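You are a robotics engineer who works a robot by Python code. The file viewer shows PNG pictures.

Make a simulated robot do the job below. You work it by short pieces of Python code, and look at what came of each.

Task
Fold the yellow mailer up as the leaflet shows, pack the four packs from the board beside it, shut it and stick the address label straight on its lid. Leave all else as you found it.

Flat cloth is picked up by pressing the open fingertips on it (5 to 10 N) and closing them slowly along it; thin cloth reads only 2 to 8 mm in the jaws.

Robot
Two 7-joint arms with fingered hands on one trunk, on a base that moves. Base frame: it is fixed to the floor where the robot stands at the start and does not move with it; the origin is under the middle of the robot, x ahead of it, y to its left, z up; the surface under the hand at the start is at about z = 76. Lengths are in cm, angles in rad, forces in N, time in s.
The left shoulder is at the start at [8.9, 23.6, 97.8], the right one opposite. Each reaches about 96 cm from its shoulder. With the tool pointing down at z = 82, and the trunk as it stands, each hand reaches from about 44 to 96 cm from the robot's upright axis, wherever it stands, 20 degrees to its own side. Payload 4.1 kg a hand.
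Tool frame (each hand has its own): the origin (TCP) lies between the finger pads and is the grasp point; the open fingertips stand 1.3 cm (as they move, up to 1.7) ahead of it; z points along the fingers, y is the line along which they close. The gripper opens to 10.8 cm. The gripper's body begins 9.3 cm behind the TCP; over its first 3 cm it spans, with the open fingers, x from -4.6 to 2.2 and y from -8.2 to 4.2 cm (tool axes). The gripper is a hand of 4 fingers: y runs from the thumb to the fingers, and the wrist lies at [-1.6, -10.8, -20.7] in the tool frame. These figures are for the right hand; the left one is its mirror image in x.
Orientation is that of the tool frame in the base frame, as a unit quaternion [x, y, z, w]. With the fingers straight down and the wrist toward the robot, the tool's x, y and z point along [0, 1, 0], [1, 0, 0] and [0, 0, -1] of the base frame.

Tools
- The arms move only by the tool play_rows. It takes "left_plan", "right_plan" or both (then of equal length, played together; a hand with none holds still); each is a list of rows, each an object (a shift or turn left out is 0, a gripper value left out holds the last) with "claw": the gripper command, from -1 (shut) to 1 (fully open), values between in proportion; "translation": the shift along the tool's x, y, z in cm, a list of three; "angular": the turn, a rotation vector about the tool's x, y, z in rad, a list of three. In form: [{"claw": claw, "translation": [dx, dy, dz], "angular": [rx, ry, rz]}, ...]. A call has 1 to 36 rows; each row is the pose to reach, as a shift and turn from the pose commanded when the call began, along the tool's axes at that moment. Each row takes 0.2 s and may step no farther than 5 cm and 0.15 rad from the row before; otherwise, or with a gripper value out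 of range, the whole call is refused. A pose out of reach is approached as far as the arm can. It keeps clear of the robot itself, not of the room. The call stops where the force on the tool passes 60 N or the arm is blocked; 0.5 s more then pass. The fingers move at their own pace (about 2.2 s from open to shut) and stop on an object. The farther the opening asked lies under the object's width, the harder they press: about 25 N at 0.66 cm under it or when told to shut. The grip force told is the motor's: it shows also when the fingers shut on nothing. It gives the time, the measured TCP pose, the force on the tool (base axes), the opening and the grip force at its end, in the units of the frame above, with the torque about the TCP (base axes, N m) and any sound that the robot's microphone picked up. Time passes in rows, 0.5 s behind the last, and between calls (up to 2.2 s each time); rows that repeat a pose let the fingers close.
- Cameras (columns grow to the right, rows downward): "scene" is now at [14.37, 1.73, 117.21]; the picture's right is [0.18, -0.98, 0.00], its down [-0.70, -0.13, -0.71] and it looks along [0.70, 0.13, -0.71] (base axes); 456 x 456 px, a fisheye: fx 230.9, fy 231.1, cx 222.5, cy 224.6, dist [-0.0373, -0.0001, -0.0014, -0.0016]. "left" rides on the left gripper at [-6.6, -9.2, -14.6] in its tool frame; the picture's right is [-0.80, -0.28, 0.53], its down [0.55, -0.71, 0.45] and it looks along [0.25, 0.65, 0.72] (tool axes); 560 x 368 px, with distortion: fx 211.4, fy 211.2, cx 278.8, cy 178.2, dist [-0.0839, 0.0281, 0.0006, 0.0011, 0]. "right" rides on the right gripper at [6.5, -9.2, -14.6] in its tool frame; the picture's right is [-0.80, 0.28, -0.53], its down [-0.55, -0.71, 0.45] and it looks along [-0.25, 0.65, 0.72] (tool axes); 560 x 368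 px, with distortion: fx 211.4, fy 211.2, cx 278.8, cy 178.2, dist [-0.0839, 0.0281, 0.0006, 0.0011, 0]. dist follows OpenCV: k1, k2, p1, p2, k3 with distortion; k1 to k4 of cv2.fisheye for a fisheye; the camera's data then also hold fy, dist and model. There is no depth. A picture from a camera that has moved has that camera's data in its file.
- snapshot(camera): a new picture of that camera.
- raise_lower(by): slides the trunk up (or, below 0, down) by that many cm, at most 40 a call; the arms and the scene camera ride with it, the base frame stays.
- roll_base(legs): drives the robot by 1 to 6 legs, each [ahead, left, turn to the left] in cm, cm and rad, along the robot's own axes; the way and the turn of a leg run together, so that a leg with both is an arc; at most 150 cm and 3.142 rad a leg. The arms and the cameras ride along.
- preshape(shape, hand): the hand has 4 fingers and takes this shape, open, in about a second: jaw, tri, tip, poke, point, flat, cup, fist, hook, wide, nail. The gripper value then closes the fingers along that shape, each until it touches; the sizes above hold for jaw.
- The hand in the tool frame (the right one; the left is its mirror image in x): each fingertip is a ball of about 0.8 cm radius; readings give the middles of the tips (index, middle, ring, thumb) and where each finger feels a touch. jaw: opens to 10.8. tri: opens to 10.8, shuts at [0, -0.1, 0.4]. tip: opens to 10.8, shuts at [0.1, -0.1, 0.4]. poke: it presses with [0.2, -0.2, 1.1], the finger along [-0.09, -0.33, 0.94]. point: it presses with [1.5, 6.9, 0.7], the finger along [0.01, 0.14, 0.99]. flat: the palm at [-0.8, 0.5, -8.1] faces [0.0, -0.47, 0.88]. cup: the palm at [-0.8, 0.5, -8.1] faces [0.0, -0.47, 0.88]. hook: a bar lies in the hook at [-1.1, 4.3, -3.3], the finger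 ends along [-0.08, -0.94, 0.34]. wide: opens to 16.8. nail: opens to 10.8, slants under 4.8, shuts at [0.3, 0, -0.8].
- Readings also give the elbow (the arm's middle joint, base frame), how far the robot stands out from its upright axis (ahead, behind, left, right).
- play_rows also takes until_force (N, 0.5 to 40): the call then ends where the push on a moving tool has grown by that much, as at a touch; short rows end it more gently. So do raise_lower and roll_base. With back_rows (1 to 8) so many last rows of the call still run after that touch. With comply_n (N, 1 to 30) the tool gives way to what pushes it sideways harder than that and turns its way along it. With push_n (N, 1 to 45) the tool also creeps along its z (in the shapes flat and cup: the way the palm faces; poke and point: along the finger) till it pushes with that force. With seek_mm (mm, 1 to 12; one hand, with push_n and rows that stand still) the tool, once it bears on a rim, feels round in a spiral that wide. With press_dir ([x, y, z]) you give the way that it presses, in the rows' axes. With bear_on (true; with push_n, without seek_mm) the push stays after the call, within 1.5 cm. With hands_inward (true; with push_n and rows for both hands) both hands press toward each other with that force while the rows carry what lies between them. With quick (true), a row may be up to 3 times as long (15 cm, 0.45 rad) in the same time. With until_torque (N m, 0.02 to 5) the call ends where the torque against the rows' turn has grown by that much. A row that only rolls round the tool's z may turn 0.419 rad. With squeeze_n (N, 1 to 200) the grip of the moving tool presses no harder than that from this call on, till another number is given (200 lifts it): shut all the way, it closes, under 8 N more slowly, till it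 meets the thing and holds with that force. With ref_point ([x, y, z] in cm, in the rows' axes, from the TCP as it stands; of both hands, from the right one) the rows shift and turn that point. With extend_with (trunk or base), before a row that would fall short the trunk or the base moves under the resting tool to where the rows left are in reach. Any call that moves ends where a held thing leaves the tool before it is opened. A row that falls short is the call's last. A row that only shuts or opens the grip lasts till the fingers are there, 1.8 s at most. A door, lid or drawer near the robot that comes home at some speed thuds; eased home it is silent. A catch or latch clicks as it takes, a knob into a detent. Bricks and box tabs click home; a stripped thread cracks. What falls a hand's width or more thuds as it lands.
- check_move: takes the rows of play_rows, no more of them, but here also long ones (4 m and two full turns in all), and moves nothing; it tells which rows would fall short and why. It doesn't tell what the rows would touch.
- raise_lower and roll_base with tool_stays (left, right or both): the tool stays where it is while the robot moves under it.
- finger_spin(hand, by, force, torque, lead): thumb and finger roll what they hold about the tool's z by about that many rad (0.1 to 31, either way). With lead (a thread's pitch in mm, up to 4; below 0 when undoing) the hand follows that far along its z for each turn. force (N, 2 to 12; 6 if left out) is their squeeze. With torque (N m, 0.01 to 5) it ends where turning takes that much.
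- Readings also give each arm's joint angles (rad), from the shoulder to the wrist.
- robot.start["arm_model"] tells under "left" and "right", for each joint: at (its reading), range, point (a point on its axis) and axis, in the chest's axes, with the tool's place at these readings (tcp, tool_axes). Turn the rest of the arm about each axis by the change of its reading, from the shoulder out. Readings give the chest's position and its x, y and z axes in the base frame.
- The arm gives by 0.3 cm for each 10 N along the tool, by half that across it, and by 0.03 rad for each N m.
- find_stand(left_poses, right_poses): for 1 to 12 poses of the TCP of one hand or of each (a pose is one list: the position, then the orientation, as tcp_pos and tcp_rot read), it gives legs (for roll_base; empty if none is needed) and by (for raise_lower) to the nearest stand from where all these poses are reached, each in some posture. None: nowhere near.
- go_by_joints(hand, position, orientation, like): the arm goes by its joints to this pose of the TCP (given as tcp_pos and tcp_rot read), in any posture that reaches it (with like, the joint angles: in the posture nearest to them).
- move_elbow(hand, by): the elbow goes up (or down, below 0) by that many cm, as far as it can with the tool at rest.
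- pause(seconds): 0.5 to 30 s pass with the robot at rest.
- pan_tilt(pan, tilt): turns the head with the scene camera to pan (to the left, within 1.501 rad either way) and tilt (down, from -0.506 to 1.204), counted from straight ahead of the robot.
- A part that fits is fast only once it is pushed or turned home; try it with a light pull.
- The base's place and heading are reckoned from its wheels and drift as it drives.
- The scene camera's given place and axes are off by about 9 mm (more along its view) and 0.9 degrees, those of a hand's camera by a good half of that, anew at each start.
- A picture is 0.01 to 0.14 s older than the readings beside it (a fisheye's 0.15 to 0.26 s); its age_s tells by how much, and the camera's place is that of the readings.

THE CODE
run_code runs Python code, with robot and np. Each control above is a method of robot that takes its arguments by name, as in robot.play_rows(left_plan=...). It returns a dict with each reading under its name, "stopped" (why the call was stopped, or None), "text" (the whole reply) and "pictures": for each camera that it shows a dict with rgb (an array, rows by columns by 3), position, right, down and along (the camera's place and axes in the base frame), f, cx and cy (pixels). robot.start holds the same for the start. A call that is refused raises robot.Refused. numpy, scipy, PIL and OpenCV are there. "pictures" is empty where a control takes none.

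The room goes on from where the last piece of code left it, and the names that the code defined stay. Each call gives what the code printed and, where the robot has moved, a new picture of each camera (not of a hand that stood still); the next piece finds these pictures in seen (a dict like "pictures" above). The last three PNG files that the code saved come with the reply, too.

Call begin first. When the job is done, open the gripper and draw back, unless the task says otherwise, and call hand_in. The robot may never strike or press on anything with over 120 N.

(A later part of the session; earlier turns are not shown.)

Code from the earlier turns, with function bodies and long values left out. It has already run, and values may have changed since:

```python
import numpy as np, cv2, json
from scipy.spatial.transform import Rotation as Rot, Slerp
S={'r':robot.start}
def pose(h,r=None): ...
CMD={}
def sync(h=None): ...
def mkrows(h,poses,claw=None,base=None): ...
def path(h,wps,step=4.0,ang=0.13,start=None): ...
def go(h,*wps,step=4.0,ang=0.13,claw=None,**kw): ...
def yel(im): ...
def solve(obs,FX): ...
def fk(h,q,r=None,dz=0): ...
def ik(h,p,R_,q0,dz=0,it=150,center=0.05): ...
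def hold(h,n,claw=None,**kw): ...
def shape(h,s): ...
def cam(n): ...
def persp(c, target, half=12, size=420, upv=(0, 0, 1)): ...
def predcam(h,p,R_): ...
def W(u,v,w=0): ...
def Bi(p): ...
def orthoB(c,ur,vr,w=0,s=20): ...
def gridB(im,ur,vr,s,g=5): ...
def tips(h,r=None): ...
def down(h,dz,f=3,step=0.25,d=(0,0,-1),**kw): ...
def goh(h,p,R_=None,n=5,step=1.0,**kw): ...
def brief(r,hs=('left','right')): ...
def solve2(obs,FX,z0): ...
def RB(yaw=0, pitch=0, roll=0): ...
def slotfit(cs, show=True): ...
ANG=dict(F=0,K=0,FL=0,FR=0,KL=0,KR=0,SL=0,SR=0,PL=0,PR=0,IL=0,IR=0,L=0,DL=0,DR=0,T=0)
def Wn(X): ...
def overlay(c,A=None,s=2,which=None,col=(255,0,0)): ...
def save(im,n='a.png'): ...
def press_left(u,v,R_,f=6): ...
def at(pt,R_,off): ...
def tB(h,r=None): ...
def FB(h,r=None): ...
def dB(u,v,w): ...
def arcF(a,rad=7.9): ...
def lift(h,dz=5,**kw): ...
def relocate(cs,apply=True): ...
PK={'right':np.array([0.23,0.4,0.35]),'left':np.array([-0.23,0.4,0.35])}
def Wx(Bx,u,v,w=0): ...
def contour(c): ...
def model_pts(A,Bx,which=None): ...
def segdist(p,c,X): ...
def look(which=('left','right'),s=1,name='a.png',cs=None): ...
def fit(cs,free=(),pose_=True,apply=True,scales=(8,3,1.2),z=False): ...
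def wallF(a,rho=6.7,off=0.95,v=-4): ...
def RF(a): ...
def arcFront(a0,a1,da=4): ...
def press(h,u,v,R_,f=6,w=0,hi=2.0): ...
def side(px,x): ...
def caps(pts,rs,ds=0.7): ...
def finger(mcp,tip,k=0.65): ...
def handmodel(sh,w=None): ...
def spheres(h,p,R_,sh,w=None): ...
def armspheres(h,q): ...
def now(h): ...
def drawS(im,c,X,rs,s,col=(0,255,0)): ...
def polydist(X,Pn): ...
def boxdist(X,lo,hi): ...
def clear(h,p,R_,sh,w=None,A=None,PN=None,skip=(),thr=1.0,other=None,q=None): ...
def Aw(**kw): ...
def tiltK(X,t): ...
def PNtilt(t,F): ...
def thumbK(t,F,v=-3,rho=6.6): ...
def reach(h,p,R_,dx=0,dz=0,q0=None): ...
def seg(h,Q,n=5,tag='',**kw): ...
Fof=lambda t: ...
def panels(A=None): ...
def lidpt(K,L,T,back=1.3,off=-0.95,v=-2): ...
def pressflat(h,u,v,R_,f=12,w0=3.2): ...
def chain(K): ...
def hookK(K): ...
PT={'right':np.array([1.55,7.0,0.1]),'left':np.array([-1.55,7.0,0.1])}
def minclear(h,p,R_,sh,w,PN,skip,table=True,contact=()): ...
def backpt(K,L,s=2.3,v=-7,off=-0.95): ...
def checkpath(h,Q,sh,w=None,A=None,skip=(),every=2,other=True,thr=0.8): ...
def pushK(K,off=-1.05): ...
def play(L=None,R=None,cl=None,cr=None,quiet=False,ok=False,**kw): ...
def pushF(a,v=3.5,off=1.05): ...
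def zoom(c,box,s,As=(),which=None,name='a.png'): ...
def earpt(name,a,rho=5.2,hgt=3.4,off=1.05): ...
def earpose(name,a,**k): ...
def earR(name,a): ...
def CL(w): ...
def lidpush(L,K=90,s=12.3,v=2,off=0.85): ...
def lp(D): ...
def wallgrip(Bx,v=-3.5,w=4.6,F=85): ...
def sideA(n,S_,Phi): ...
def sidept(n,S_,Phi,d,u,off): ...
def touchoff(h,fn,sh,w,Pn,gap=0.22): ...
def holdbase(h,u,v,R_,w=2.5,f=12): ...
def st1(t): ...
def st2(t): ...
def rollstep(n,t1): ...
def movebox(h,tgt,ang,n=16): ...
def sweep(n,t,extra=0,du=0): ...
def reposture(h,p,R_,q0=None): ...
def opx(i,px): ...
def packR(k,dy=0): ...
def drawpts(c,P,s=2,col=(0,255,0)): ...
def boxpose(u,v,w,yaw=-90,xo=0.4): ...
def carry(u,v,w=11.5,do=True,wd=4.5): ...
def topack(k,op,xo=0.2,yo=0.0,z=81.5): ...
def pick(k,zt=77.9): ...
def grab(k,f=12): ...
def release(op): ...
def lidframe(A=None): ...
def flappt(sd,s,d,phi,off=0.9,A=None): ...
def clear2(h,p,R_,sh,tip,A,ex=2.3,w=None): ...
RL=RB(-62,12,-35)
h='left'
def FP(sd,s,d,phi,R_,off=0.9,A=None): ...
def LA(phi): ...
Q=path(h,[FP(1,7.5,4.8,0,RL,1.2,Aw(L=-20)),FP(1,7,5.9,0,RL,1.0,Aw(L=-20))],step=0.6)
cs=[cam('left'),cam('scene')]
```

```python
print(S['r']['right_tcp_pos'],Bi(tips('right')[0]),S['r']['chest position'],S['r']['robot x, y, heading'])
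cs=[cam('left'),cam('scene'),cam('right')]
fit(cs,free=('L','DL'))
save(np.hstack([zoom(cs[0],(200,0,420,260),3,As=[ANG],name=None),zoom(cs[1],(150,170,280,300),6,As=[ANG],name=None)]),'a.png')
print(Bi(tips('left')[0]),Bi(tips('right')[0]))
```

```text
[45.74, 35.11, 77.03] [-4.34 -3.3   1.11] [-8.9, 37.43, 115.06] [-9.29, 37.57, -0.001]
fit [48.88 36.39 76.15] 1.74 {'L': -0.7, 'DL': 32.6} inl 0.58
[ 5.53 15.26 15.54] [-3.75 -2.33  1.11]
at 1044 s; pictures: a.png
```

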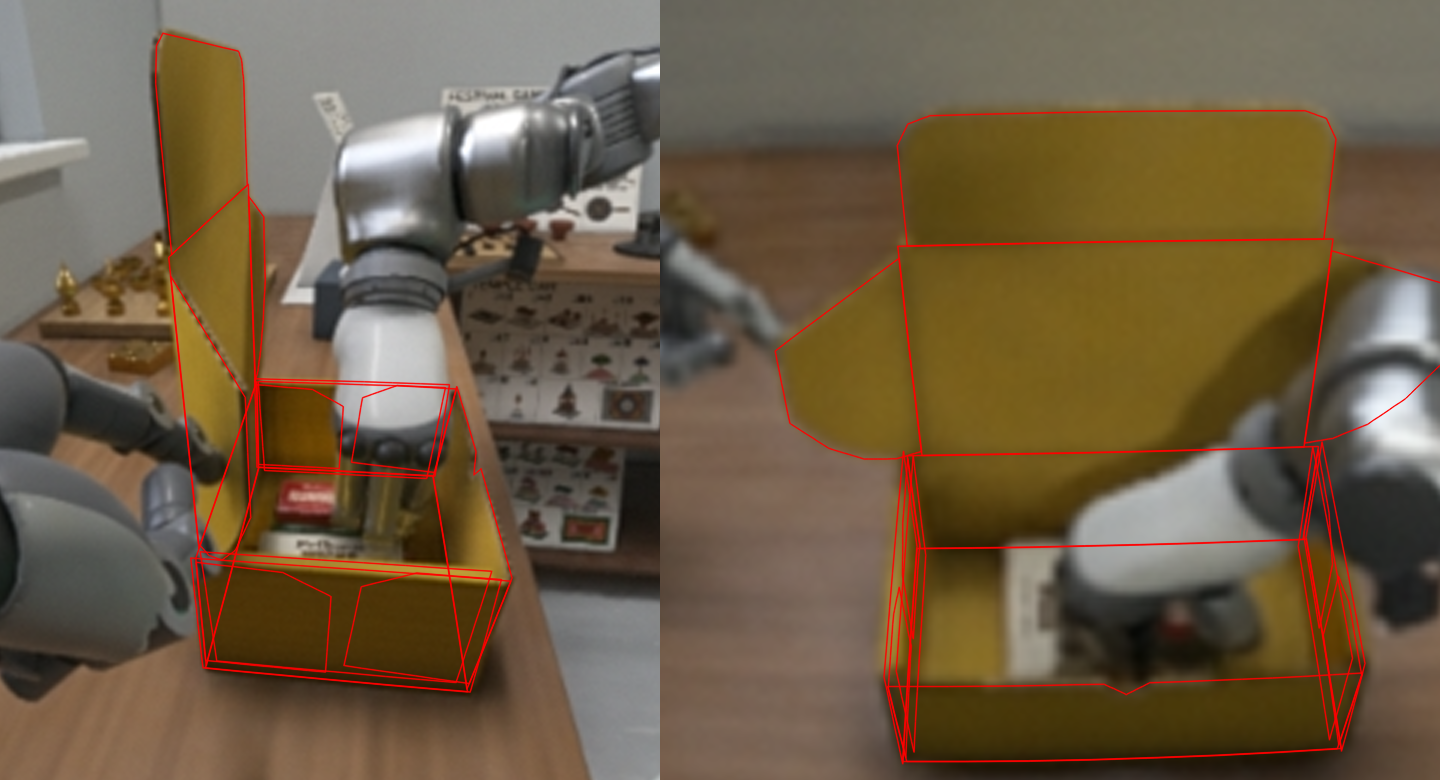

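```python
def LA(phi): return Aw(L=float(np.interp(phi,[33,60,97],[-1,-6,-14])))
for a,b in ((38,58),(63,78)):
    seg(h,path(h,[FP(1,7.6,5.7,f,RL,0.75,LA(f)) for f in range(a,b+1,5)],step=0.6),4,'phi %d'%b)
ANG['L']=-9;ANG['DL']=72
cs=[cam('left'),cam('scene'),cam('right')]
fit(cs,free=('L','DL'))
save(np.hstack([zoom(cs[0],(200,0,420,260),3,As=[ANG],name=None),zoom(cs[1],(150,170,280,300),6,As=[ANG],name=None)]),'a.png')
print(Bi(tips('left')[0]),Bi(tips('right')[0]))
```

```text
phi 58 F [ 1.2  2.  -1. ] I[ 3.1 13.3 15.6] | other F [ 0.3  0.5 22.3]  
phi 78 F [ 0.5  1.9 -0.4] I[ 2.9 11.7 16.1] | other F [ 0.4  0.4 21.2]  
fit [48.96 36.37 76.15] 1.7 {'L': 1.1, 'DL': 74.9} inl 0.55
[ 3.06 12.6  16.14] [-3.8  -2.34  1.  ]
at 1049 s; pictures: scene, left, a.png
```

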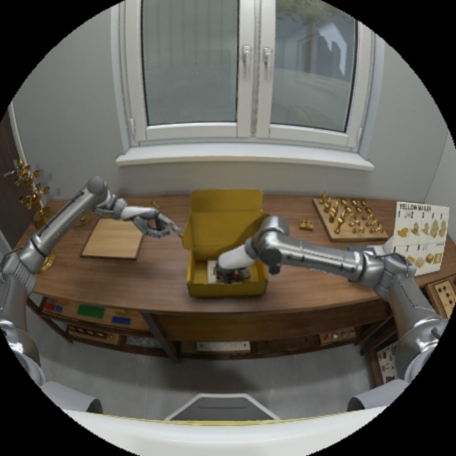

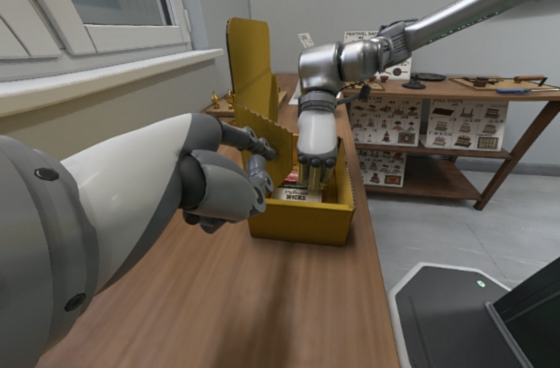

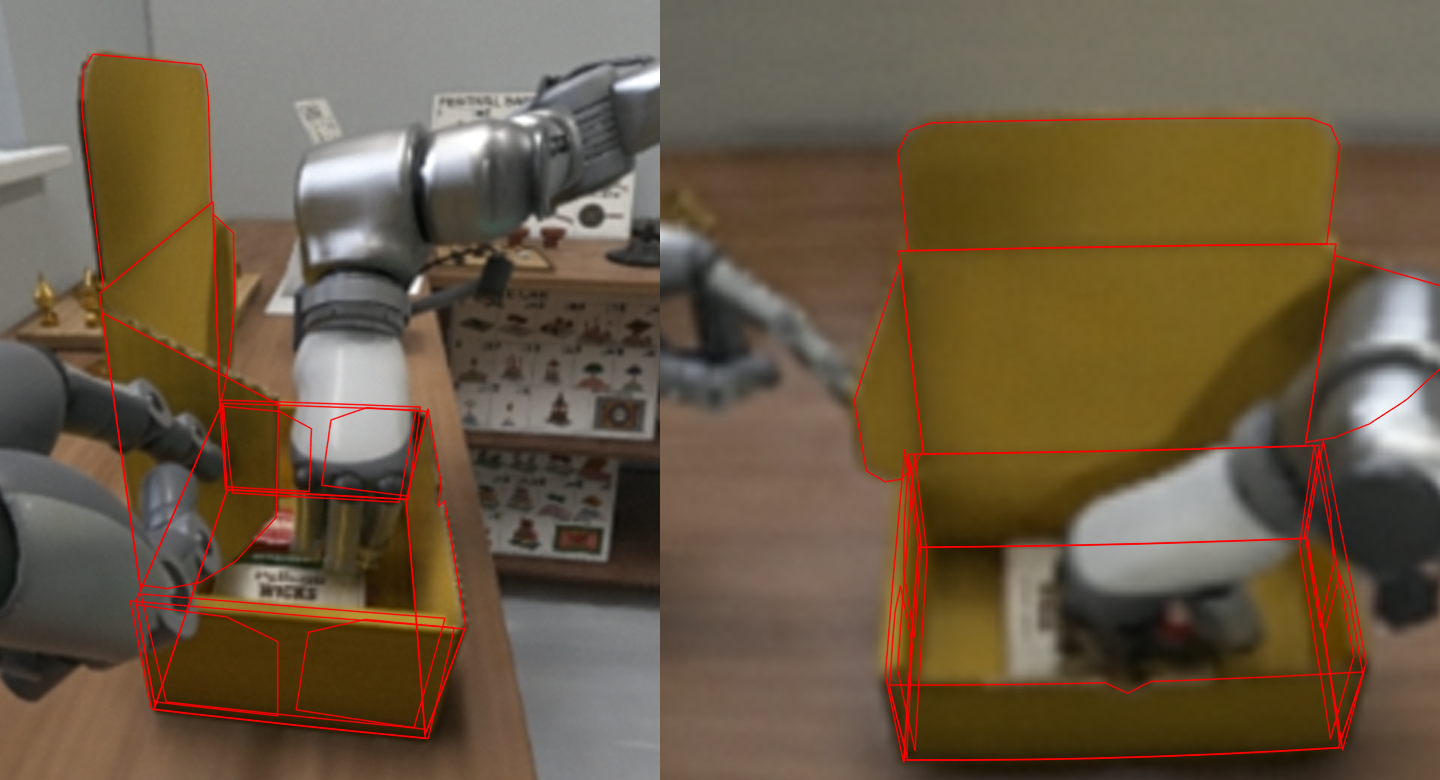

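```python
A1=Aw(L=0)
seg(h,path(h,[FP(1,8.3,4.7,f,RL,0.8,A1) for f in range(80,99,3)],step=0.6),4,'phi 98')
ANG['DL']=97
cs=[cam('left'),cam('scene'),cam('right')]
fit(cs,free=('L','DL'))
im1=np.hstack([zoom(cs[0],(200,0,420,260),2,As=[ANG],name=None),zoom(cs[1],(150,170,280,300),4,As=[ANG],name=None)])
for f in (88,78,68,58):
    seg(h,path(h,[FP(1,8.3,4.7,f,RL,0.8,A1)],step=0.4),4,'back %d'%f)
seg(h,path(h,[FP(1,9,9,50,RL,2,A1)],step=1),4,'away')
ANG['DL']=65
cs=[cam('left'),cam('scene'),cam('right')]
fit(cs,free=('L','DL'))
im2=np.hstack([zoom(cs[0],(200,0,420,260),2,As=[ANG],name=None),zoom(cs[1],(150,170,280,300),4,As=[ANG],name=None)])
save(np.vstack([im1,im2]),'a.png')
```

```text
phi 98 F [0.2 1.8 0.7] I[ 1.9  9.9 15.9] | other F [ 0.9  0.9 21.8]  
fit [48.95 36.33 76.15] 1.84 {'L': 3.1, 'DL': 98.5} inl 0.56
back 88 F [0.4 0.9 0.1] I[ 2.  10.6 15.8] | other F [ 0.2  0.  22.2]  
back 78 F [ 0.3  0.8 -0.2] I[ 2.2 11.4 16. ] | other F [ 0.1  0.5 21.7]  
back 68 F [-0.1  0.7  0.1] I[ 2.6 12.  15.8] | other F [ 0.6  1.8 21.7]  
back 58 F [ 0.2  0.  -0.1]  | other F [ 0.9  2.  21.6]  
away F [-0.2  0.2 -0. ]  | other F [ 0.4  1.3 23. ]  
fit [48.95 36.41 76.15] 1.65 {'L': -0.3, 'DL': 65.1} inl 0.57
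at 1061 s; pictures: scene, left, a.png
```

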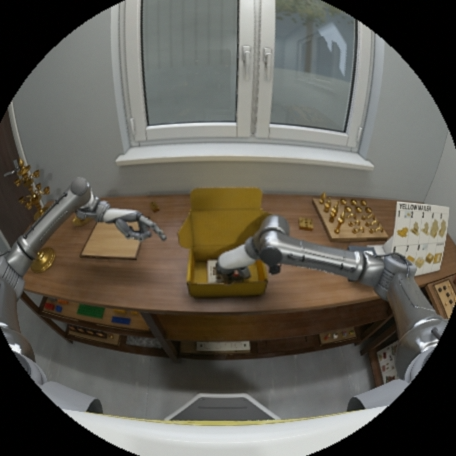

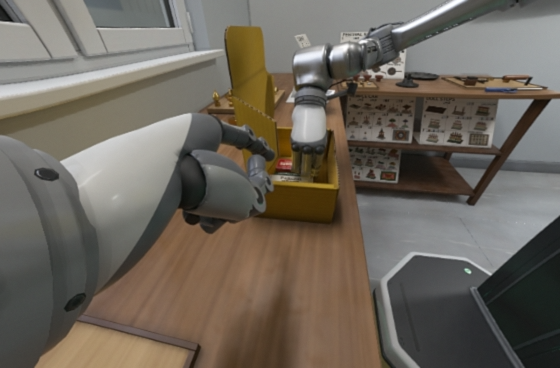

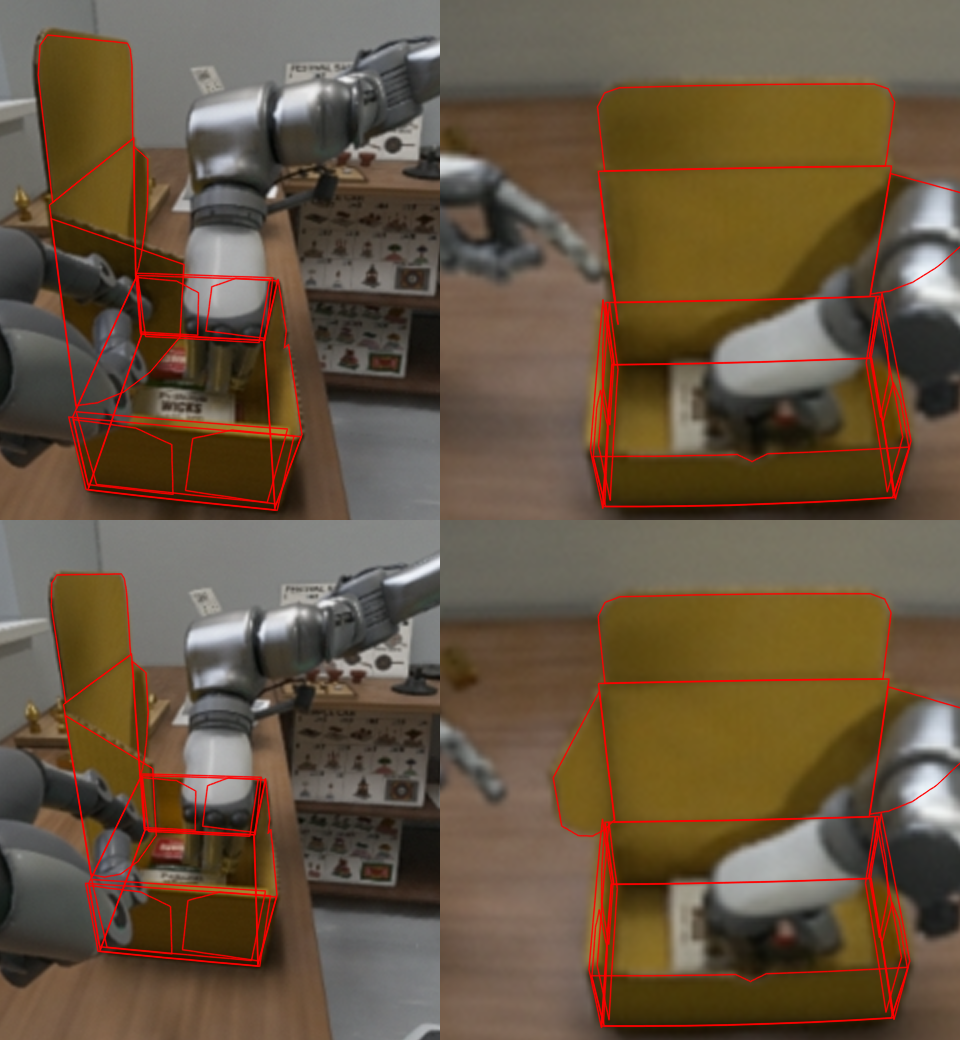

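```python
sync('right')
p,R_=CMD['right']
RR_=RB(62,12,35)
go('right',(p+[0,0,1.5],),step=0.5,quiet=True)
Q=path('right',[(p+[0,0,12],),(W(-6,-14,17),RB(75)),(W(-2,-27,20),RR_)],step=2.5,ang=0.1)
print(checkpath('right',Q,'poke',skip=('tip',)))
play(R=Q)
shape('right','point');sync('right')
ANG['DL']=65;ANG['L']=0
for yaw in (-90,-80,-100):
  for pitch in (0,-10):
    for (u,v) in ((-4.3,-2.5),(-4.3,-3.5)):
        R_=RB(yaw,pitch,0);p=at(W(u,v,0.9),R_,PK['left']);q,e,el=reach('left',p,R_)
        print(yaw,pitch,u,v,clear('left',p,R_,'poke',A=Aw(L=6),thr=3,skip=('tip',),q=q),q,e,el)
```

```text
!! right off by 1.03 cm 0.002 rad
checked 18 rows; q [ 0.8  1.1 -0.5  1.6  2.3 -1.4 -0.5] elbow [ 20. -18. 107.]
0
!! right off by 1.32 cm 0.003 rad
t=1066.4 
  r p=[47.49  9.21 94.86] F=[0.  0.3 0.3] w=0.00 g=0.1 el=[ 20. -18. 109.] q=[ 0.8  1.2 -0.6  1.6  2.3 -1.4 -0.5]
-90 0 -4.3 -2.5 {'base': '0.6 fing', 'F': '1.4 thumb', 'L': '1.1 arm', 'T': '1.0 arm', 'DL': '-0.3 arm', 'table': '0.8 fing'} [ 0.9  0.6 -1.1  1.9  1.2 -1.  -0.2] 0.0 [30. 75. 98.]
-90 0 -4.3 -3.5 {'base': '0.6 fing', 'F': '1.4 thumb', 'L': '1.1 arm', 'T': '1.0 arm', 'DL': '-0.3 arm', 'IR': '2.8 fing', 'table': '0.8 fing'} [ 0.9  0.6 -1.1  1.9  1.2 -1.  -0.2] 0.0 [30. 75. 98.]
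-90 -10 -4.3 -2.5 {'base': '0.5 fing', 'F': '1.4 fing', 'T': '-0.4 arm', 'FR': '2.8 fing', 'SR': '2.9 fing', 'IR': '2.4 fing', 'table': '0.7 fing'} [ 1.1  0.6 -1.2  1.9  1.2 -1.1 -0.1] 0.0 [ 33.  73. 102.]
-90 -10 -4.3 -3.5 {'base': '0.5 fing', 'F': '1.4 fing', 'L': '2.0 arm', 'T': '-1.0 arm', 'FR': '1.8 fing', 'SR': '1.9 fing', 'IR': '1.4 fing', 'table': '0.7 fing'} [ 1.1  0.5 -1.2  1.8  1.2 -1.1 -0.1] 0.0 [ 33.  72. 102.]
-80 0 -4.3 -2.5 {'base': '0.6 fing', 'F': '0.6 thumb', 'L': '1.4 arm', 'T': '0.8 arm', 'DL': '1.0 arm', 'table': '0.8 fing'} [ 0.9  0.6 -1.1  1.9  1.  -1.   0. ] 0.0 [29. 76. 97.]
-80 0 -4.3 -3.5 {'base': '0.6 fing', 'F': '0.6 thumb', 'L': '2.7 arm', 'T': '2.8 arm', 'DL': '0.4 arm', 'IR': '2.9 fing', 'table': '0.8 fing'} [ 0.9  0.6 -1.2  1.9  1.  -1.   0. ] 0.0 [30. 75. 97.]
-80 -10 -4.3 -2.5 {'base': '0.5 fing', 'F': '0.9 thumb', 'L': '2.8 arm', 'T': '2.8 arm', 'DL': '2.2 arm', 'FR': '2.8 fing', 'IR': '2.5 fing', 'table': '0.7 fing'} [ 1.   0.6 -1.3  1.9  1.1 -1.1  0.1] 0.0 [ 33.  73. 101.]
-80 -10 -4.3 -3.5 {'base': '0.5 fing', 'F': '0.9 thumb', 'L': '2.8 arm', 'T': '2.8 arm', 'DL': '2.2 arm', 'FR': '1.9 fing', 'SR': '2.0 fing', 'IR': '1.5 fing', 'table': '0.7 fing'} [ 1.   0.6 -1.3  1.9  1.1 -1.1  0.1] 0.0 [ 33.  72. 101.]
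-100 0 -4.3 -2.5 {'base': '0.6 fing', 'F': '1.0 fing', 'L': '-0.6 arm', 'T': '0.6 arm', 'DL': '-3.6 arm', 'table': '0.8 fing'} [ 0.9  0.6 -1.1  1.8  1.4 -1.1 -0.5] 0.0 [31. 74. 99.]
-100 0 -4.3 -3.5 {'base': '0.6 fing', 'F': '1.0 fing', 'L': '-1.8 arm', 'T': '-2.8 arm', 'DL': '-1.1 arm', 'IR': '2.7 fing', 'table': '0.8 fing'} [ 1.   0.6 -1.1  1.8  1.4 -1.1 -0.5] 0.0 [31. 74. 99.]
-100 -10 -4.3 -2.5 {'base': '0.5 fing', 'F': '0.7 fing', 'L': '0.5 arm', 'T': '-3.1 arm', 'DL': '1.9 arm', 'FR': '2.6 fing', 'SR': '2.8 fing', 'IR': '2.2 fing', 'table': '0.7 fing'} [ 1.1  0.6 -1.2  1.8  1.3 -1.1 -0.3] 0.0 [ 34.  72. 102.]
-100 -10 -4.3 -3.5 {'base': '0.5 fing', 'F': '0.7 fing', 'L': '1.3 arm', 'T': '-0.8 arm', 'FR': '1.6 fing', 'KR': '2.9 fing', 'SR': '1.8 fing', 'IR': '1.2 fing', 'table': '0.7 fing'} [ 1.1  0.5 -1.2  1.8  1.3 -1.1 -0.3] 0.0 [ 34.  71. 102.]
at 1068 s; pictures: scene, right
```

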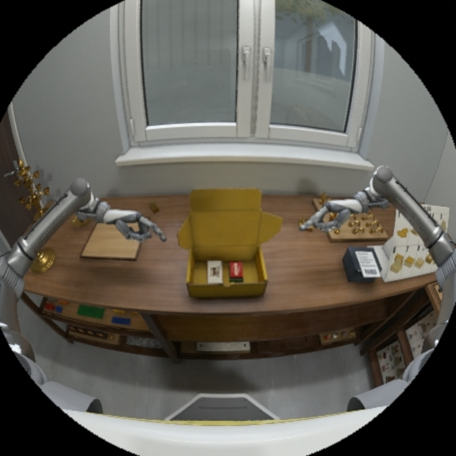

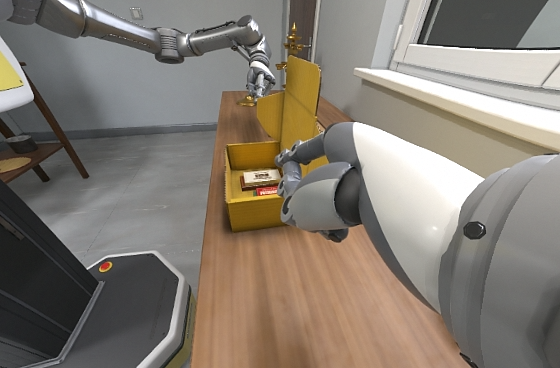

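```python
cs=[cam('left'),cam('right'),cam('scene')]
fit(cs,free=('L','DL','DR','T'))
res=[]
for yaw in (-80,-70,-60,-50):
  for pitch in (0,-10,-18):
   for roll in (0,8,-8):
    for (u,v) in ((-4.2,-2.5),(-3.7,-3)):
        R_=RB(yaw,pitch,roll);p=at(W(u,v,0.9),R_,PK['left']);q,e,el=reach('left',p,R_)
        c=clear('left',p,R_,'poke',A=Aw(L=6),thr=5,skip=('tip',),q=q)
        cc={k:float(x.split()[0]) for k,x in c.items() if k not in('base','table')}
        sc=min([x/(3.0 if k in('L','T','DL','DR') else 1) for k,x in cc.items()])
        res.append((round(sc,2),yaw,pitch,roll,u,v,{k:x for k,x in cc.items() if x<4},q,e))
for x in sorted(res,key=lambda x:-x[0])[:8]: print(x)
```

```text
fit [49.19 36.37 76.15] 2.18 {'L': -0.1, 'DL': 65.5, 'DR': 5.2, 'T': 1.4} inl 0.68
(0.8, -80, -18, 8, -3.7, -3, {'F': 0.8, 'FR': 1.1, 'KR': 2.8, 'SR': 1.3, 'IR': 0.8}, array([ 1.1,  0.5, -1.4,  1.9,  1. , -1.2,  0.2]), np.float64(0.0))
(0.8, -70, -10, 0, -3.7, -3, {'F': 0.8, 'L': 3.0, 'T': 2.9, 'DL': 2.6, 'FR': 2.4, 'KR': 3.7, 'SR': 2.5, 'IR': 2.0}, array([ 1. ,  0.6, -1.3,  1.9,  1. , -1.1,  0.3]), np.float64(0.0))
(0.73, -80, -10, 0, -4.2, -2.5, {'F': 1.0, 'L': 3.0, 'T': 3.0, 'DL': 2.2, 'FR': 2.8, 'SR': 3.0, 'IR': 2.5}, array([ 1. ,  0.6, -1.3,  1.9,  1.1, -1.1,  0.1]), np.float64(0.0))
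(0.7, -80, -10, 8, -3.7, -3, {'F': 0.7, 'L': 3.2, 'T': 2.9, 'DL': 3.1, 'FR': 2.1, 'SR': 2.3, 'IR': 1.8}, array([ 1. ,  0.6, -1.3,  1.9,  0.9, -1.1,  0.2]), np.float64(0.0))
(0.7, -70, -18, 0, -4.2, -2.5, {'F': 0.7, 'FR': 1.8, 'KR': 3.1, 'SR': 2.0, 'IR': 1.5}, array([ 1.1,  0.5, -1.4,  1.9,  1.1, -1.2,  0.4]), np.float64(0.0))
(0.5, -70, -18, 8, -3.7, -3, {'F': 0.5, 'FR': 1.0, 'KR': 2.7, 'SR': 1.2, 'IR': 0.7}, array([ 1.2,  0.5, -1.4,  1.9,  0.9, -1.2,  0.4]), np.float64(0.0))
(0.4, -80, -18, 8, -4.2, -2.5, {'F': 0.4, 'FR': 1.6, 'KR': 3.4, 'SR': 1.8, 'IR': 1.3}, array([ 1.1,  0.5, -1.4,  1.9,  1. , -1.2,  0.2]), np.float64(0.0))
(0.4, -70, 0, 0, -3.7, -3, {'F': 0.4, 'FR': 3.7, 'SR': 3.9, 'IR': 3.4}, array([ 0.9,  0.6, -1.2,  2. ,  0.9, -1. ,  0.3]), np.float64(0.0))
at 1068 s; pictures: none, as the robot has not moved
```

```python
h='left';sync()
Q=path(h,[(W(-6,26,19),RB(-65,0,-15))],step=2.5,ang=0.1)
if checkpath(h,Q,'point')==0:
    play(L=Q,quiet=True)
    shape(h,'poke');sync(h)
    RH=RB(-72,-14,0);ph=at(W(-3.9,-2.8,0.9),RH,PK[h])
    Q=path(h,[(W(-8,6,15),RH),(ph+[0,0,10],RH),(ph+[0,0,2],RH)],step=2.5,ang=0.1)
    if checkpath(h,Q,'poke',skip=('tip',),thr=0.5)==0:
        play(L=Q,quiet=True)
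        r=press(h,-3.9,-2.8,RH,f=15)
        brief(r,[h])
```

```text
checked 5 rows; q [ 0.7  1.3 -0.6  2.1  1.9 -1.1 -0.1] elbow [ 16.  95. 111.]
checked 18 rows; q [ 1.1  0.6 -1.3  1.9  1.1 -1.2  0.3] elbow [ 34.  72. 103.]
press left [-4.28 -2.21  1.18] [ 2.2  -2.14 12.91]
t=1080.7 
  l p=[45.45 33.76 77.43] F=[ 2.28 -2.05 12.91] w=0.00 g=0.1 el=[33. 72. 99.] q=[ 1.   0.5 -1.2  1.9  1.  -1.2  0.3]
    touch(B) I[-4.5 -2.5  0.2]
  left_still pressing with: 15
at 1081 s; pictures: scene, left
```

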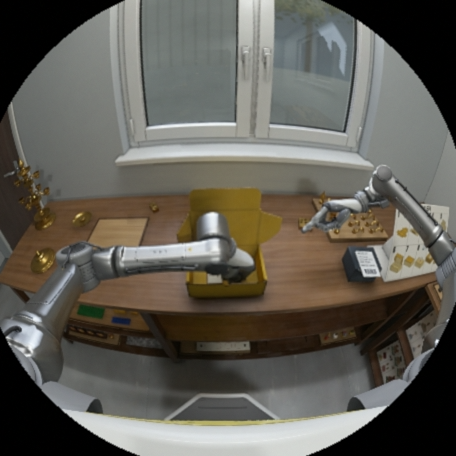

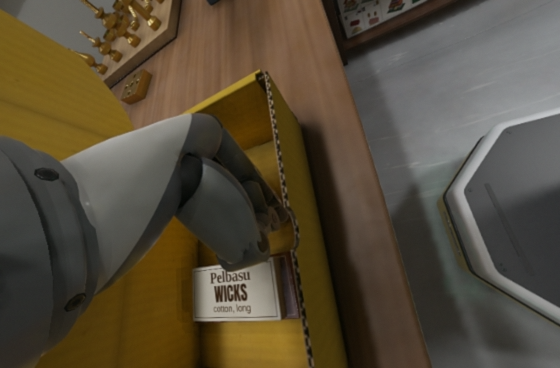

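```python
h='right';sync(h)
A1=Aw(L=2)
RR_=RB(66,12,28)
for phi in (0,45,97):
    p,_=FP(-1,7,5.8,phi,RR_,0.8,A1)
    print(clear2(h,p,RR_,'point',PT[h],Aw(L=2,DR=phi)),clear(h,p,RR_,'point',A=Aw(DR=phi),other=now('left'),thr=-1),reach(h,p,RR_))
Q=path(h,[FP(-1,9,13,0,RR_,3.0),FP(-1,7,5.8,0,RR_,2.0)],step=2.5,ang=0.1)
if checkpath(h,Q,'point',thr=0.6)==0:
    play(R=Q,quiet=True)
    seg(h,[CMD[h]],4,'free')
    for a,b in ((-5,25),(30,55)):
        seg(h,path(h,[FP(-1,7,5.8,f,RR_,0.8,A1) for f in range(a,b+1,5)],step=0.6),4,'phi %d'%b)
    ANG['DR']=50;ANG['L']=4
    cs=[cam('right'),cam('scene'),cam('left')]
    fit(cs,free=('L','DR'))
    save(np.hstack([zoom(cs[0],(140,0,360,260),3,As=[ANG],name=None),zoom(cs[1],(165,170,295,300),6,As=[ANG],name=None)]),'a.png')
```

```text
(0.9, 'DR', 'fing') {} (array([ 0.9,  0.8, -0.5,  1.3,  2. , -1.5, -0.6]), np.float64(0.0), array([ 27.,  -9., 103.]))
(1.2, 'DR', 'fing') {} (array([ 0.8,  0.9, -0.5,  1.5,  2. , -1.4, -0.5]), np.float64(0.0), array([ 24., -12., 101.]))
(0.5, 'DR', 'fing') {} (array([ 0.7,  0.9, -0.5,  1.7,  1.9, -1.3, -0.4]), np.float64(0.0), array([ 23., -12., 100.]))
checked 9 rows; q [ 1.   0.8 -0.6  1.2  2.  -1.5 -0.7] elbow [ 29.  -9. 104.]
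free F [-0.1 -0.1 -0. ]  | other F [-1.9  3.9 15.5]  
phi 25 F [1.5 0.4 0.3] I[  4.5 -16.   14.8] | other F [-2.8  4.8 15.8]  
phi 55 F [ 1.2 -2.4 -0.8] I[  2.  -13.6  14.4] | other F [-3.2  5.5 15.7]  
fit [49.08 36.35 76.15] 1.57 {'L': 10.8, 'DR': 49.0} inl 0.47
at 1090 s; pictures: scene, right, a.png
```

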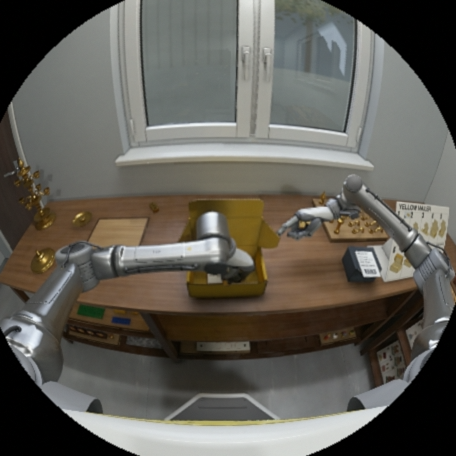

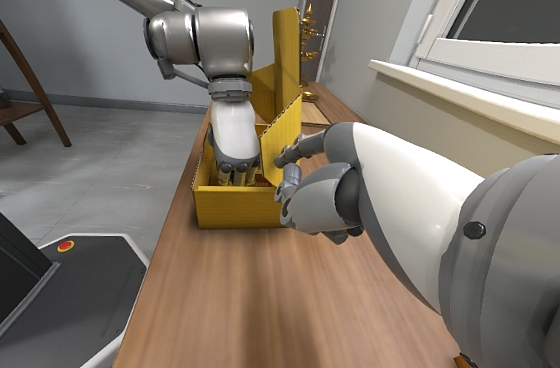

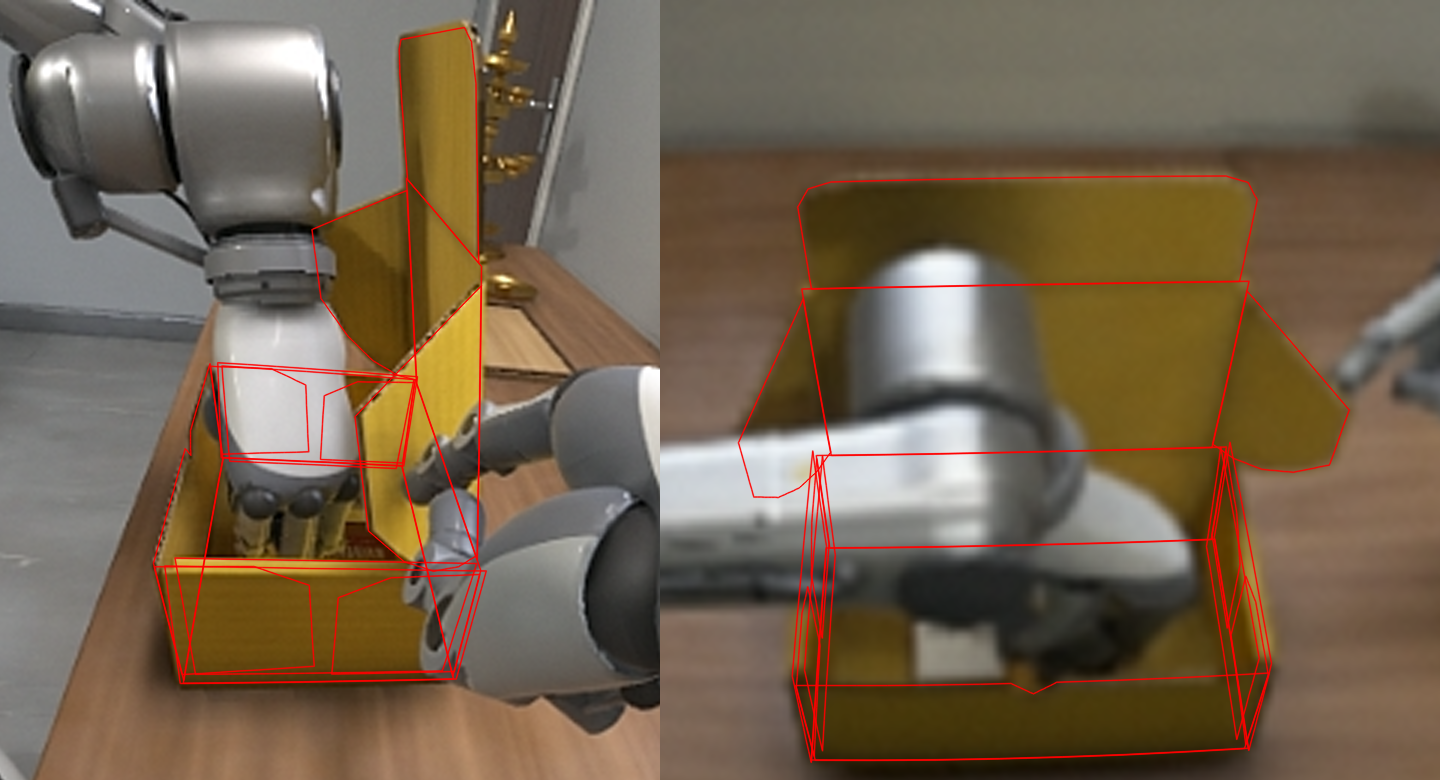

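```python
print(clear('left',*pose('left'),'poke',A=Aw(DR=100,L=12),thr=4,skip=('tip',),q=S['r']['left_joint angles']))
A1=Aw(L=9)
for a,b in ((55,75),(80,98)):
    seg(h,path(h,[FP(-1,7.2,5.3,f,RR_,0.8,A1) for f in list(range(a,b,5))+[b]],step=0.6),4,'phi %d'%b)
ANG['DR']=97
cs=[cam('right'),cam('scene'),cam('left')]
fit(cs,free=('L','DR'))
im1=np.hstack([zoom(cs[0],(140,0,360,260),2,As=[ANG],name=None),zoom(cs[1],(165,170,295,300),4,As=[ANG],name=None)])
seg(h,path(h,[FP(-1,7.2,5.3,f,RR_,0.8,A1) for f in (88,78,68,58)]+[FP(-1,9,9,50,RR_,2,A1)],step=0.6),4,'away')
ANG['DR']=65
cs=[cam('right'),cam('scene'),cam('left')]
fit(cs,free=('L','DR'))
im2=np.hstack([zoom(cs[0],(140,0,360,260),2,As=[ANG],name=None),zoom(cs[1],(165,170,295,300),4,As=[ANG],name=None)])
save(np.vstack([im1,im2]),'a.png')
```

```text
{'base': '0.4 fing', 'F': '0.6 thumb', 'L': '2.2 arm', 'T': '0.3 arm', 'FR': '2.2 fing', 'KR': '3.6 fing', 'SR': '2.4 fing', 'IR': '1.9 fing', 'DR': '2.5 fing', 'table': '0.6 fing'}
phi 75 F [ 0.5 -1.3  0.5] I[  0.3 -11.8  14.2] | other F [-2.5  4.9 14.8]  
phi 98 F [ 0.4 -1.5  0.4] I[ 0.1 -9.8 13.9] | other F [-1.9  4.  15.3]  
fit [49.01 36.34 76.15] 1.67 {'L': 8.5, 'DR': 94.4} inl 0.47
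away F [ 0.1  0.2 -0.1]  | other F [ 1.1 -0.9 13. ]  
fit [48.95 36.27 76.15] 0.77 {'L': 4.6, 'DR': 63.1} inl 0.49
at 1099 s; pictures: scene, right, a.png
```

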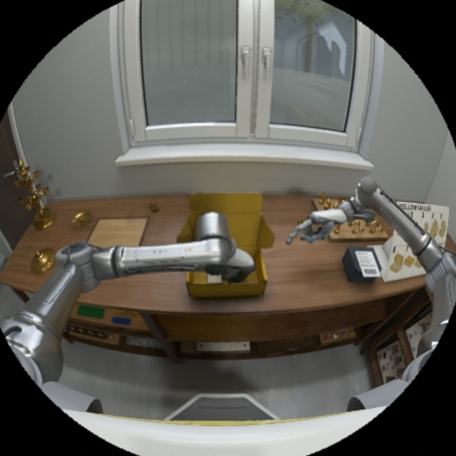

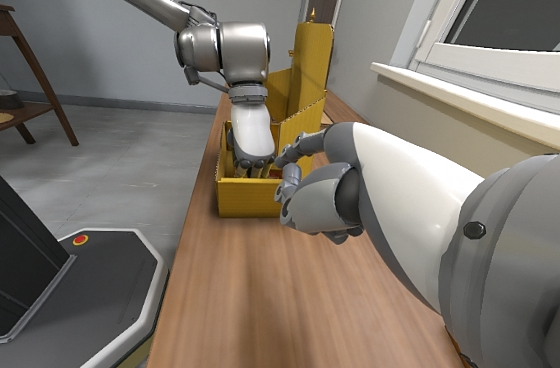

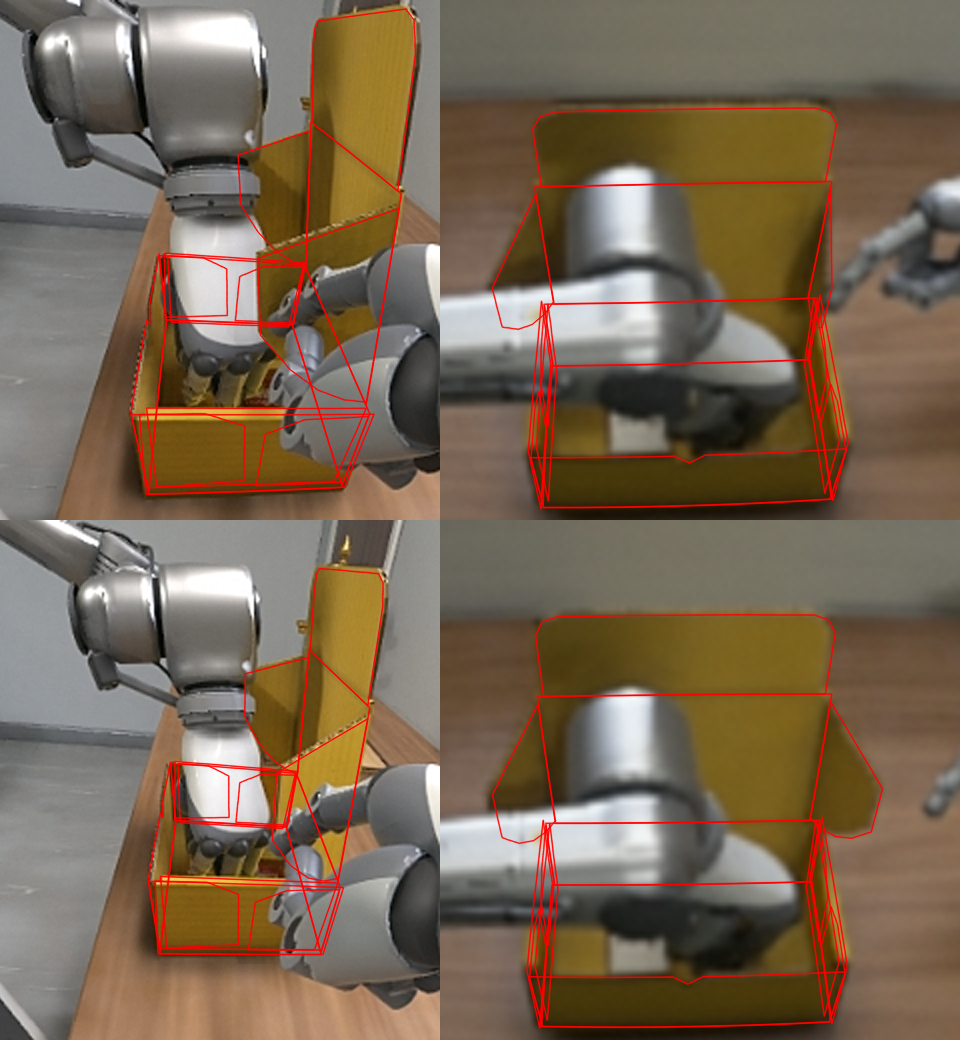

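```python
h='left';sync(h);p,R_=CMD[h]
go(h,(p+[0,0,1.5],),step=0.5,quiet=True);sync(h)
Q=path(h,[(p+[0,0,10.5],),(W(-10,4,16),R_),(W(-8,24,22),RB(-55,0,0))],step=2.5,ang=0.1)
if checkpath(h,Q,'poke',skip=('tip',),thr=0.3)==0:
    play(L=Q)
    shape(h,'jaw');sync()
    cs=[cam('right'),cam('scene'),cam('left')]
    fit(cs,free=('L','DR','DL','T'))
def tuckpt(L,T,d,v,off=0.0):
    Hh,es,n=lidframe(Aw(L=L));b=np.radians(ANG['K']+L+T)
    return Wn((Hh+13.9*es+d*np.array([np.cos(b),0,np.sin(b)])+off*np.array([np.sin(b),0,-np.cos(b)])+[0,v,0])[None])[0]
def tuckpose(L,T,d=5.3,v=1,lead=0,psi=0):
    R_=RB(0,ANG['K']+L+T-90+lead,0)*Rot.from_rotvec([0,np.radians(psi),0])
    return (at(tuckpt(L,T,d,v),R_,[0.4,0,0.3]),R_)
for psi in (0,-20,-35,20):
    q=None
    for T in (0,30,60,88):
        p,R_=tuckpose(ANG['L'],T,psi=psi,lead=-10*T/88);q,e,el=reach('left',p,R_,q0=q)
        print(psi,T,q,e,el,clear('left',p,R_,'jaw',0.2,A=Aw(T=T),skip=('tip','ttip'),thr=0.5,q=q))
```

```text
checked 18 rows; q [ 0.9  1.5 -0.9  2.4  1.5 -0.9  0.3] elbow [ 14.  96. 119.]
t=1104.6 
  l p=[40.77 59.98 98.38] F=[-0.6  0.5 -0.3] w=0.00 g=0.0 el=[ 14.  96. 115.] q=[ 0.8  1.4 -0.6  2.4  1.5 -1.1  0.3]
fit [49.04 36.42 76.15] 2.08 {'L': 4.5, 'DR': 65.3, 'DL': 66.0, 'T': 2.5} inl 0.66
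0 0 [ 1.7  0.7 -1.5  2.1  1.  -1.4  1.8] 0.0 [ 35.  72. 127.] {}
0 30 [ 1.5  0.7 -1.6  2.3  0.3 -1.8  2. ] 0.0 [ 37.  71. 119.] {}
0 60 [ 0.4  0.1 -0.9  2.  -1.  -1.3  1. ] 0.0 [16. 62. 81.] {}
0 88 [ 0.4  0.3 -1.   1.8 -1.6 -1.1  1.6] 0.0 [15. 67. 81.] {}
-20 0 [ 1.4  0.8 -1.2  2.1  0.8 -1.3  1.8] 0.0 [ 34.  78. 116.] {}
-20 30 [ 0.8  0.5 -0.9  2.3 -0.1 -1.5  1.4] 0.0 [29. 73. 95.] {}
-20 60 [ 0.4  0.3 -0.9  2.1 -0.8 -1.   1.3] 0.0 [16. 70. 82.] {}
-20 88 [ 0.4  0.5 -1.   1.8 -1.6 -0.9  2. ] 0.0 [16. 75. 84.] {}
-35 0 [ 1.   0.8 -0.9  2.2  0.7 -1.3  1.7] 0.0 [ 31.  80. 105.] {}
-35 30 [ 0.7  0.5 -0.8  2.3 -0.  -1.2  1.4] 0.0 [24. 76. 91.] {}
-35 60 [ 0.4  0.4 -0.8  2.1 -0.7 -0.7  1.4] 0.0 [14. 74. 83.] {}
-35 88 [ 0.  -0.  -0.5  1.9 -0.3  0.1  0.4] 0.0 [ 1. 59. 77.] {}
20 0 [ 2.   0.6 -1.8  1.9  1.2 -1.5  1.7] 0.0 [ 35.  63. 134.] {}
20 30 [ 2.   0.5 -2.   2.2  0.8 -1.8  2.2] 0.0 [ 35.  59. 133.] {}
20 60 [ 2.1  0.1 -2.3  2.2  0.9 -2.   2.9] 0.0 [ 32.  45. 133.] {}
20 88 [ 2.1 -0.3 -2.6  2.   1.2 -2.   3. ] 15.1 [ 27.  33. 124.] {}
at 1106 s; pictures: scene, left
```

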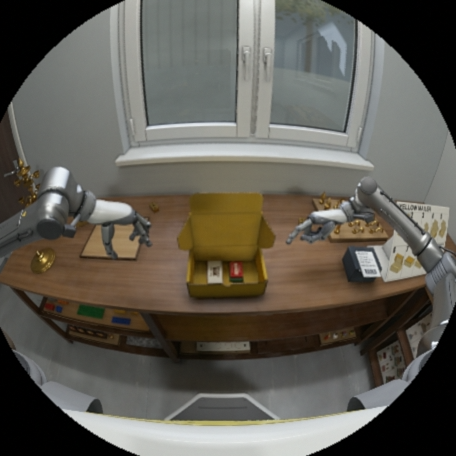

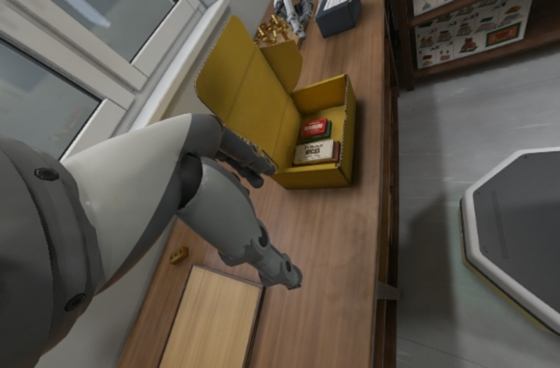

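```python
h='left';L0=ANG['L'];T0=ANG['T']
p1,R1=tuckpose(L0,T0,d=11.5,psi=-20)
Q=path(h,[(W(-3,22,30),RB(-35,0,-10)),(p1+[0,4,1],R1),(p1,R1)],step=2.5,ang=0.1)
if checkpath(h,Q,'jaw',10.8)==0:
    play(L=Q,cl=CL(3.5));hold(h,3)
    Q=path(h,[tuckpose(L0,T0,d=5.3,psi=-20)],step=1.0)
    seg(h,Q,3,'down')
    cs=[cam('right'),cam('scene'),cam('left')]
    fit(cs,free=('L','T'))
    print(Bi(tips(h)),Bi(tuckpt(ANG['L'],ANG['T'],5.3,1)))
```

```text
checked 15 rows; q [ 1.4  0.8 -1.1  2.2  0.9 -1.5  1.8] elbow [ 34.  78. 117.]
t=1109.0 
  l p=[ 53.36  37.37 109.57] F=[-0.8 -0.3 -0.6] w=3.52 g=0.1 el=[ 35.  77. 113.] q=[ 1.3  0.7 -0.9  2.2  0.8 -1.6  1.7]
t=1110.4 
  l p=[ 53.39  37.49 109.59] F=[-0.12  0.    0.01] w=3.52 g=0.1 el=[ 35.  77. 113.] q=[ 1.3  0.7 -0.9  2.2  0.8 -1.6  1.7]
down F [ 0.   0.2 -0.2]  | other F [ 0.2 -0.   0.1]  
fit [49.12 36.37 76.15] 1.82 {'L': 5.0, 'T': -0.0} inl 0.63
[[ 7.49  0.06 27.24]
 [ 7.73  1.86 26.73]
 [ 7.74  3.67 26.45]
 [ 2.57  1.19 26.44]] [ 5.34  1.   26.87]
at 1113 s; pictures: scene, left
```

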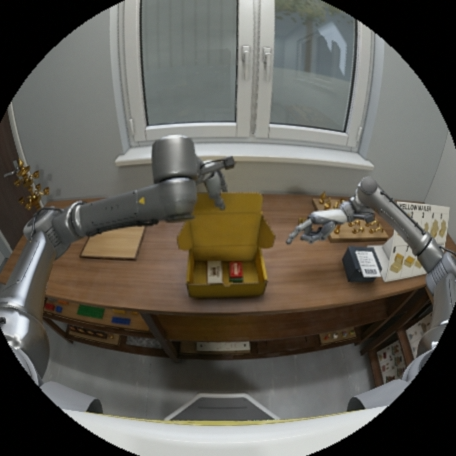

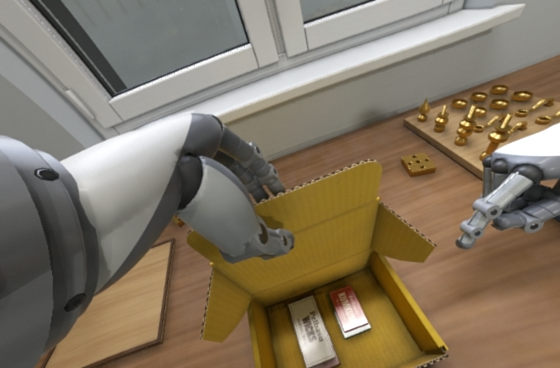

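```python
L0=ANG['L']
r=hold(h,7,claw=-1,squeeze_n=18)
Q=path(h,[tuckpose(L0+min(T,10)*0.2,T,d=5.3,psi=-20,lead=min(T,8)) for T in range(4,41,4)],step=0.6,ang=0.07)
print(robot.check_move(left_plan=mkrows(h,Q[:36],None))['text'][:300])
seg(h,Q,4,'T40',ok=True)
ANG['T']=38;ANG['L']=L0+2
cs=[cam('right'),cam('scene'),cam('left')]
fit(cs,free=('L','T'))
save(np.hstack([zoom(cs[0],(140,0,360,260),3,As=[ANG],name=None),zoom(cs[1],(165,170,295,300),6,As=[ANG],name=None)]),'a.png')
brief(S['r'],[h])
```

```text
t=1115.8 
  l p=[ 54.14  37.6  103.27] F=[0.18 0.11 0.39] w=0.02 g=18.1 el=[ 34.  77. 109.] q=[ 1.2  0.7 -1.   2.2  0.7 -1.5  1.7]
    touch(B) I[ 5.1  0.4 27. ] M[ 5.1  1.9 26.4] R[ 4.9  3.7 26.1] T[ 4.7  0.9 26.8]
every row is in reach
left fingertips at the last pose, as now bent (base frame): [[50.5, 36.6, 101.7], [50.9, 38.1, 101.5], [51.0, 39.9, 101.1], [49.8, 37.0, 100.6]]
T40 F [-2.3  0.7  9.6] I[ 1.   0.1 25.8] M[ 1.4  1.7 25.4] R[ 1.6  3.5 25.2] T[ 1.   0.7 25.3] | other F [ 0.3  0.  -0. ]  
fit [49.08 36.17 76.15] 0.8 {'L': 12.8, 'T': 23.8} inl 0.52
t=1119.9 
  l p=[ 49.9   37.34 101.86] F=[-2.31  0.66  9.58] w=0.02 g=18.2 el=[ 29.  79. 100.] q=[ 0.9  0.7 -1.4  2.2 -0.6 -1.4  1.8]
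    touch(B) I[ 1.   0.3 25.8] M[ 1.4  2.  25.4] R[ 1.6  3.8 25.2] T[ 1.   1.  25.3]
at 1120 s; pictures: scene, left, a.png
```

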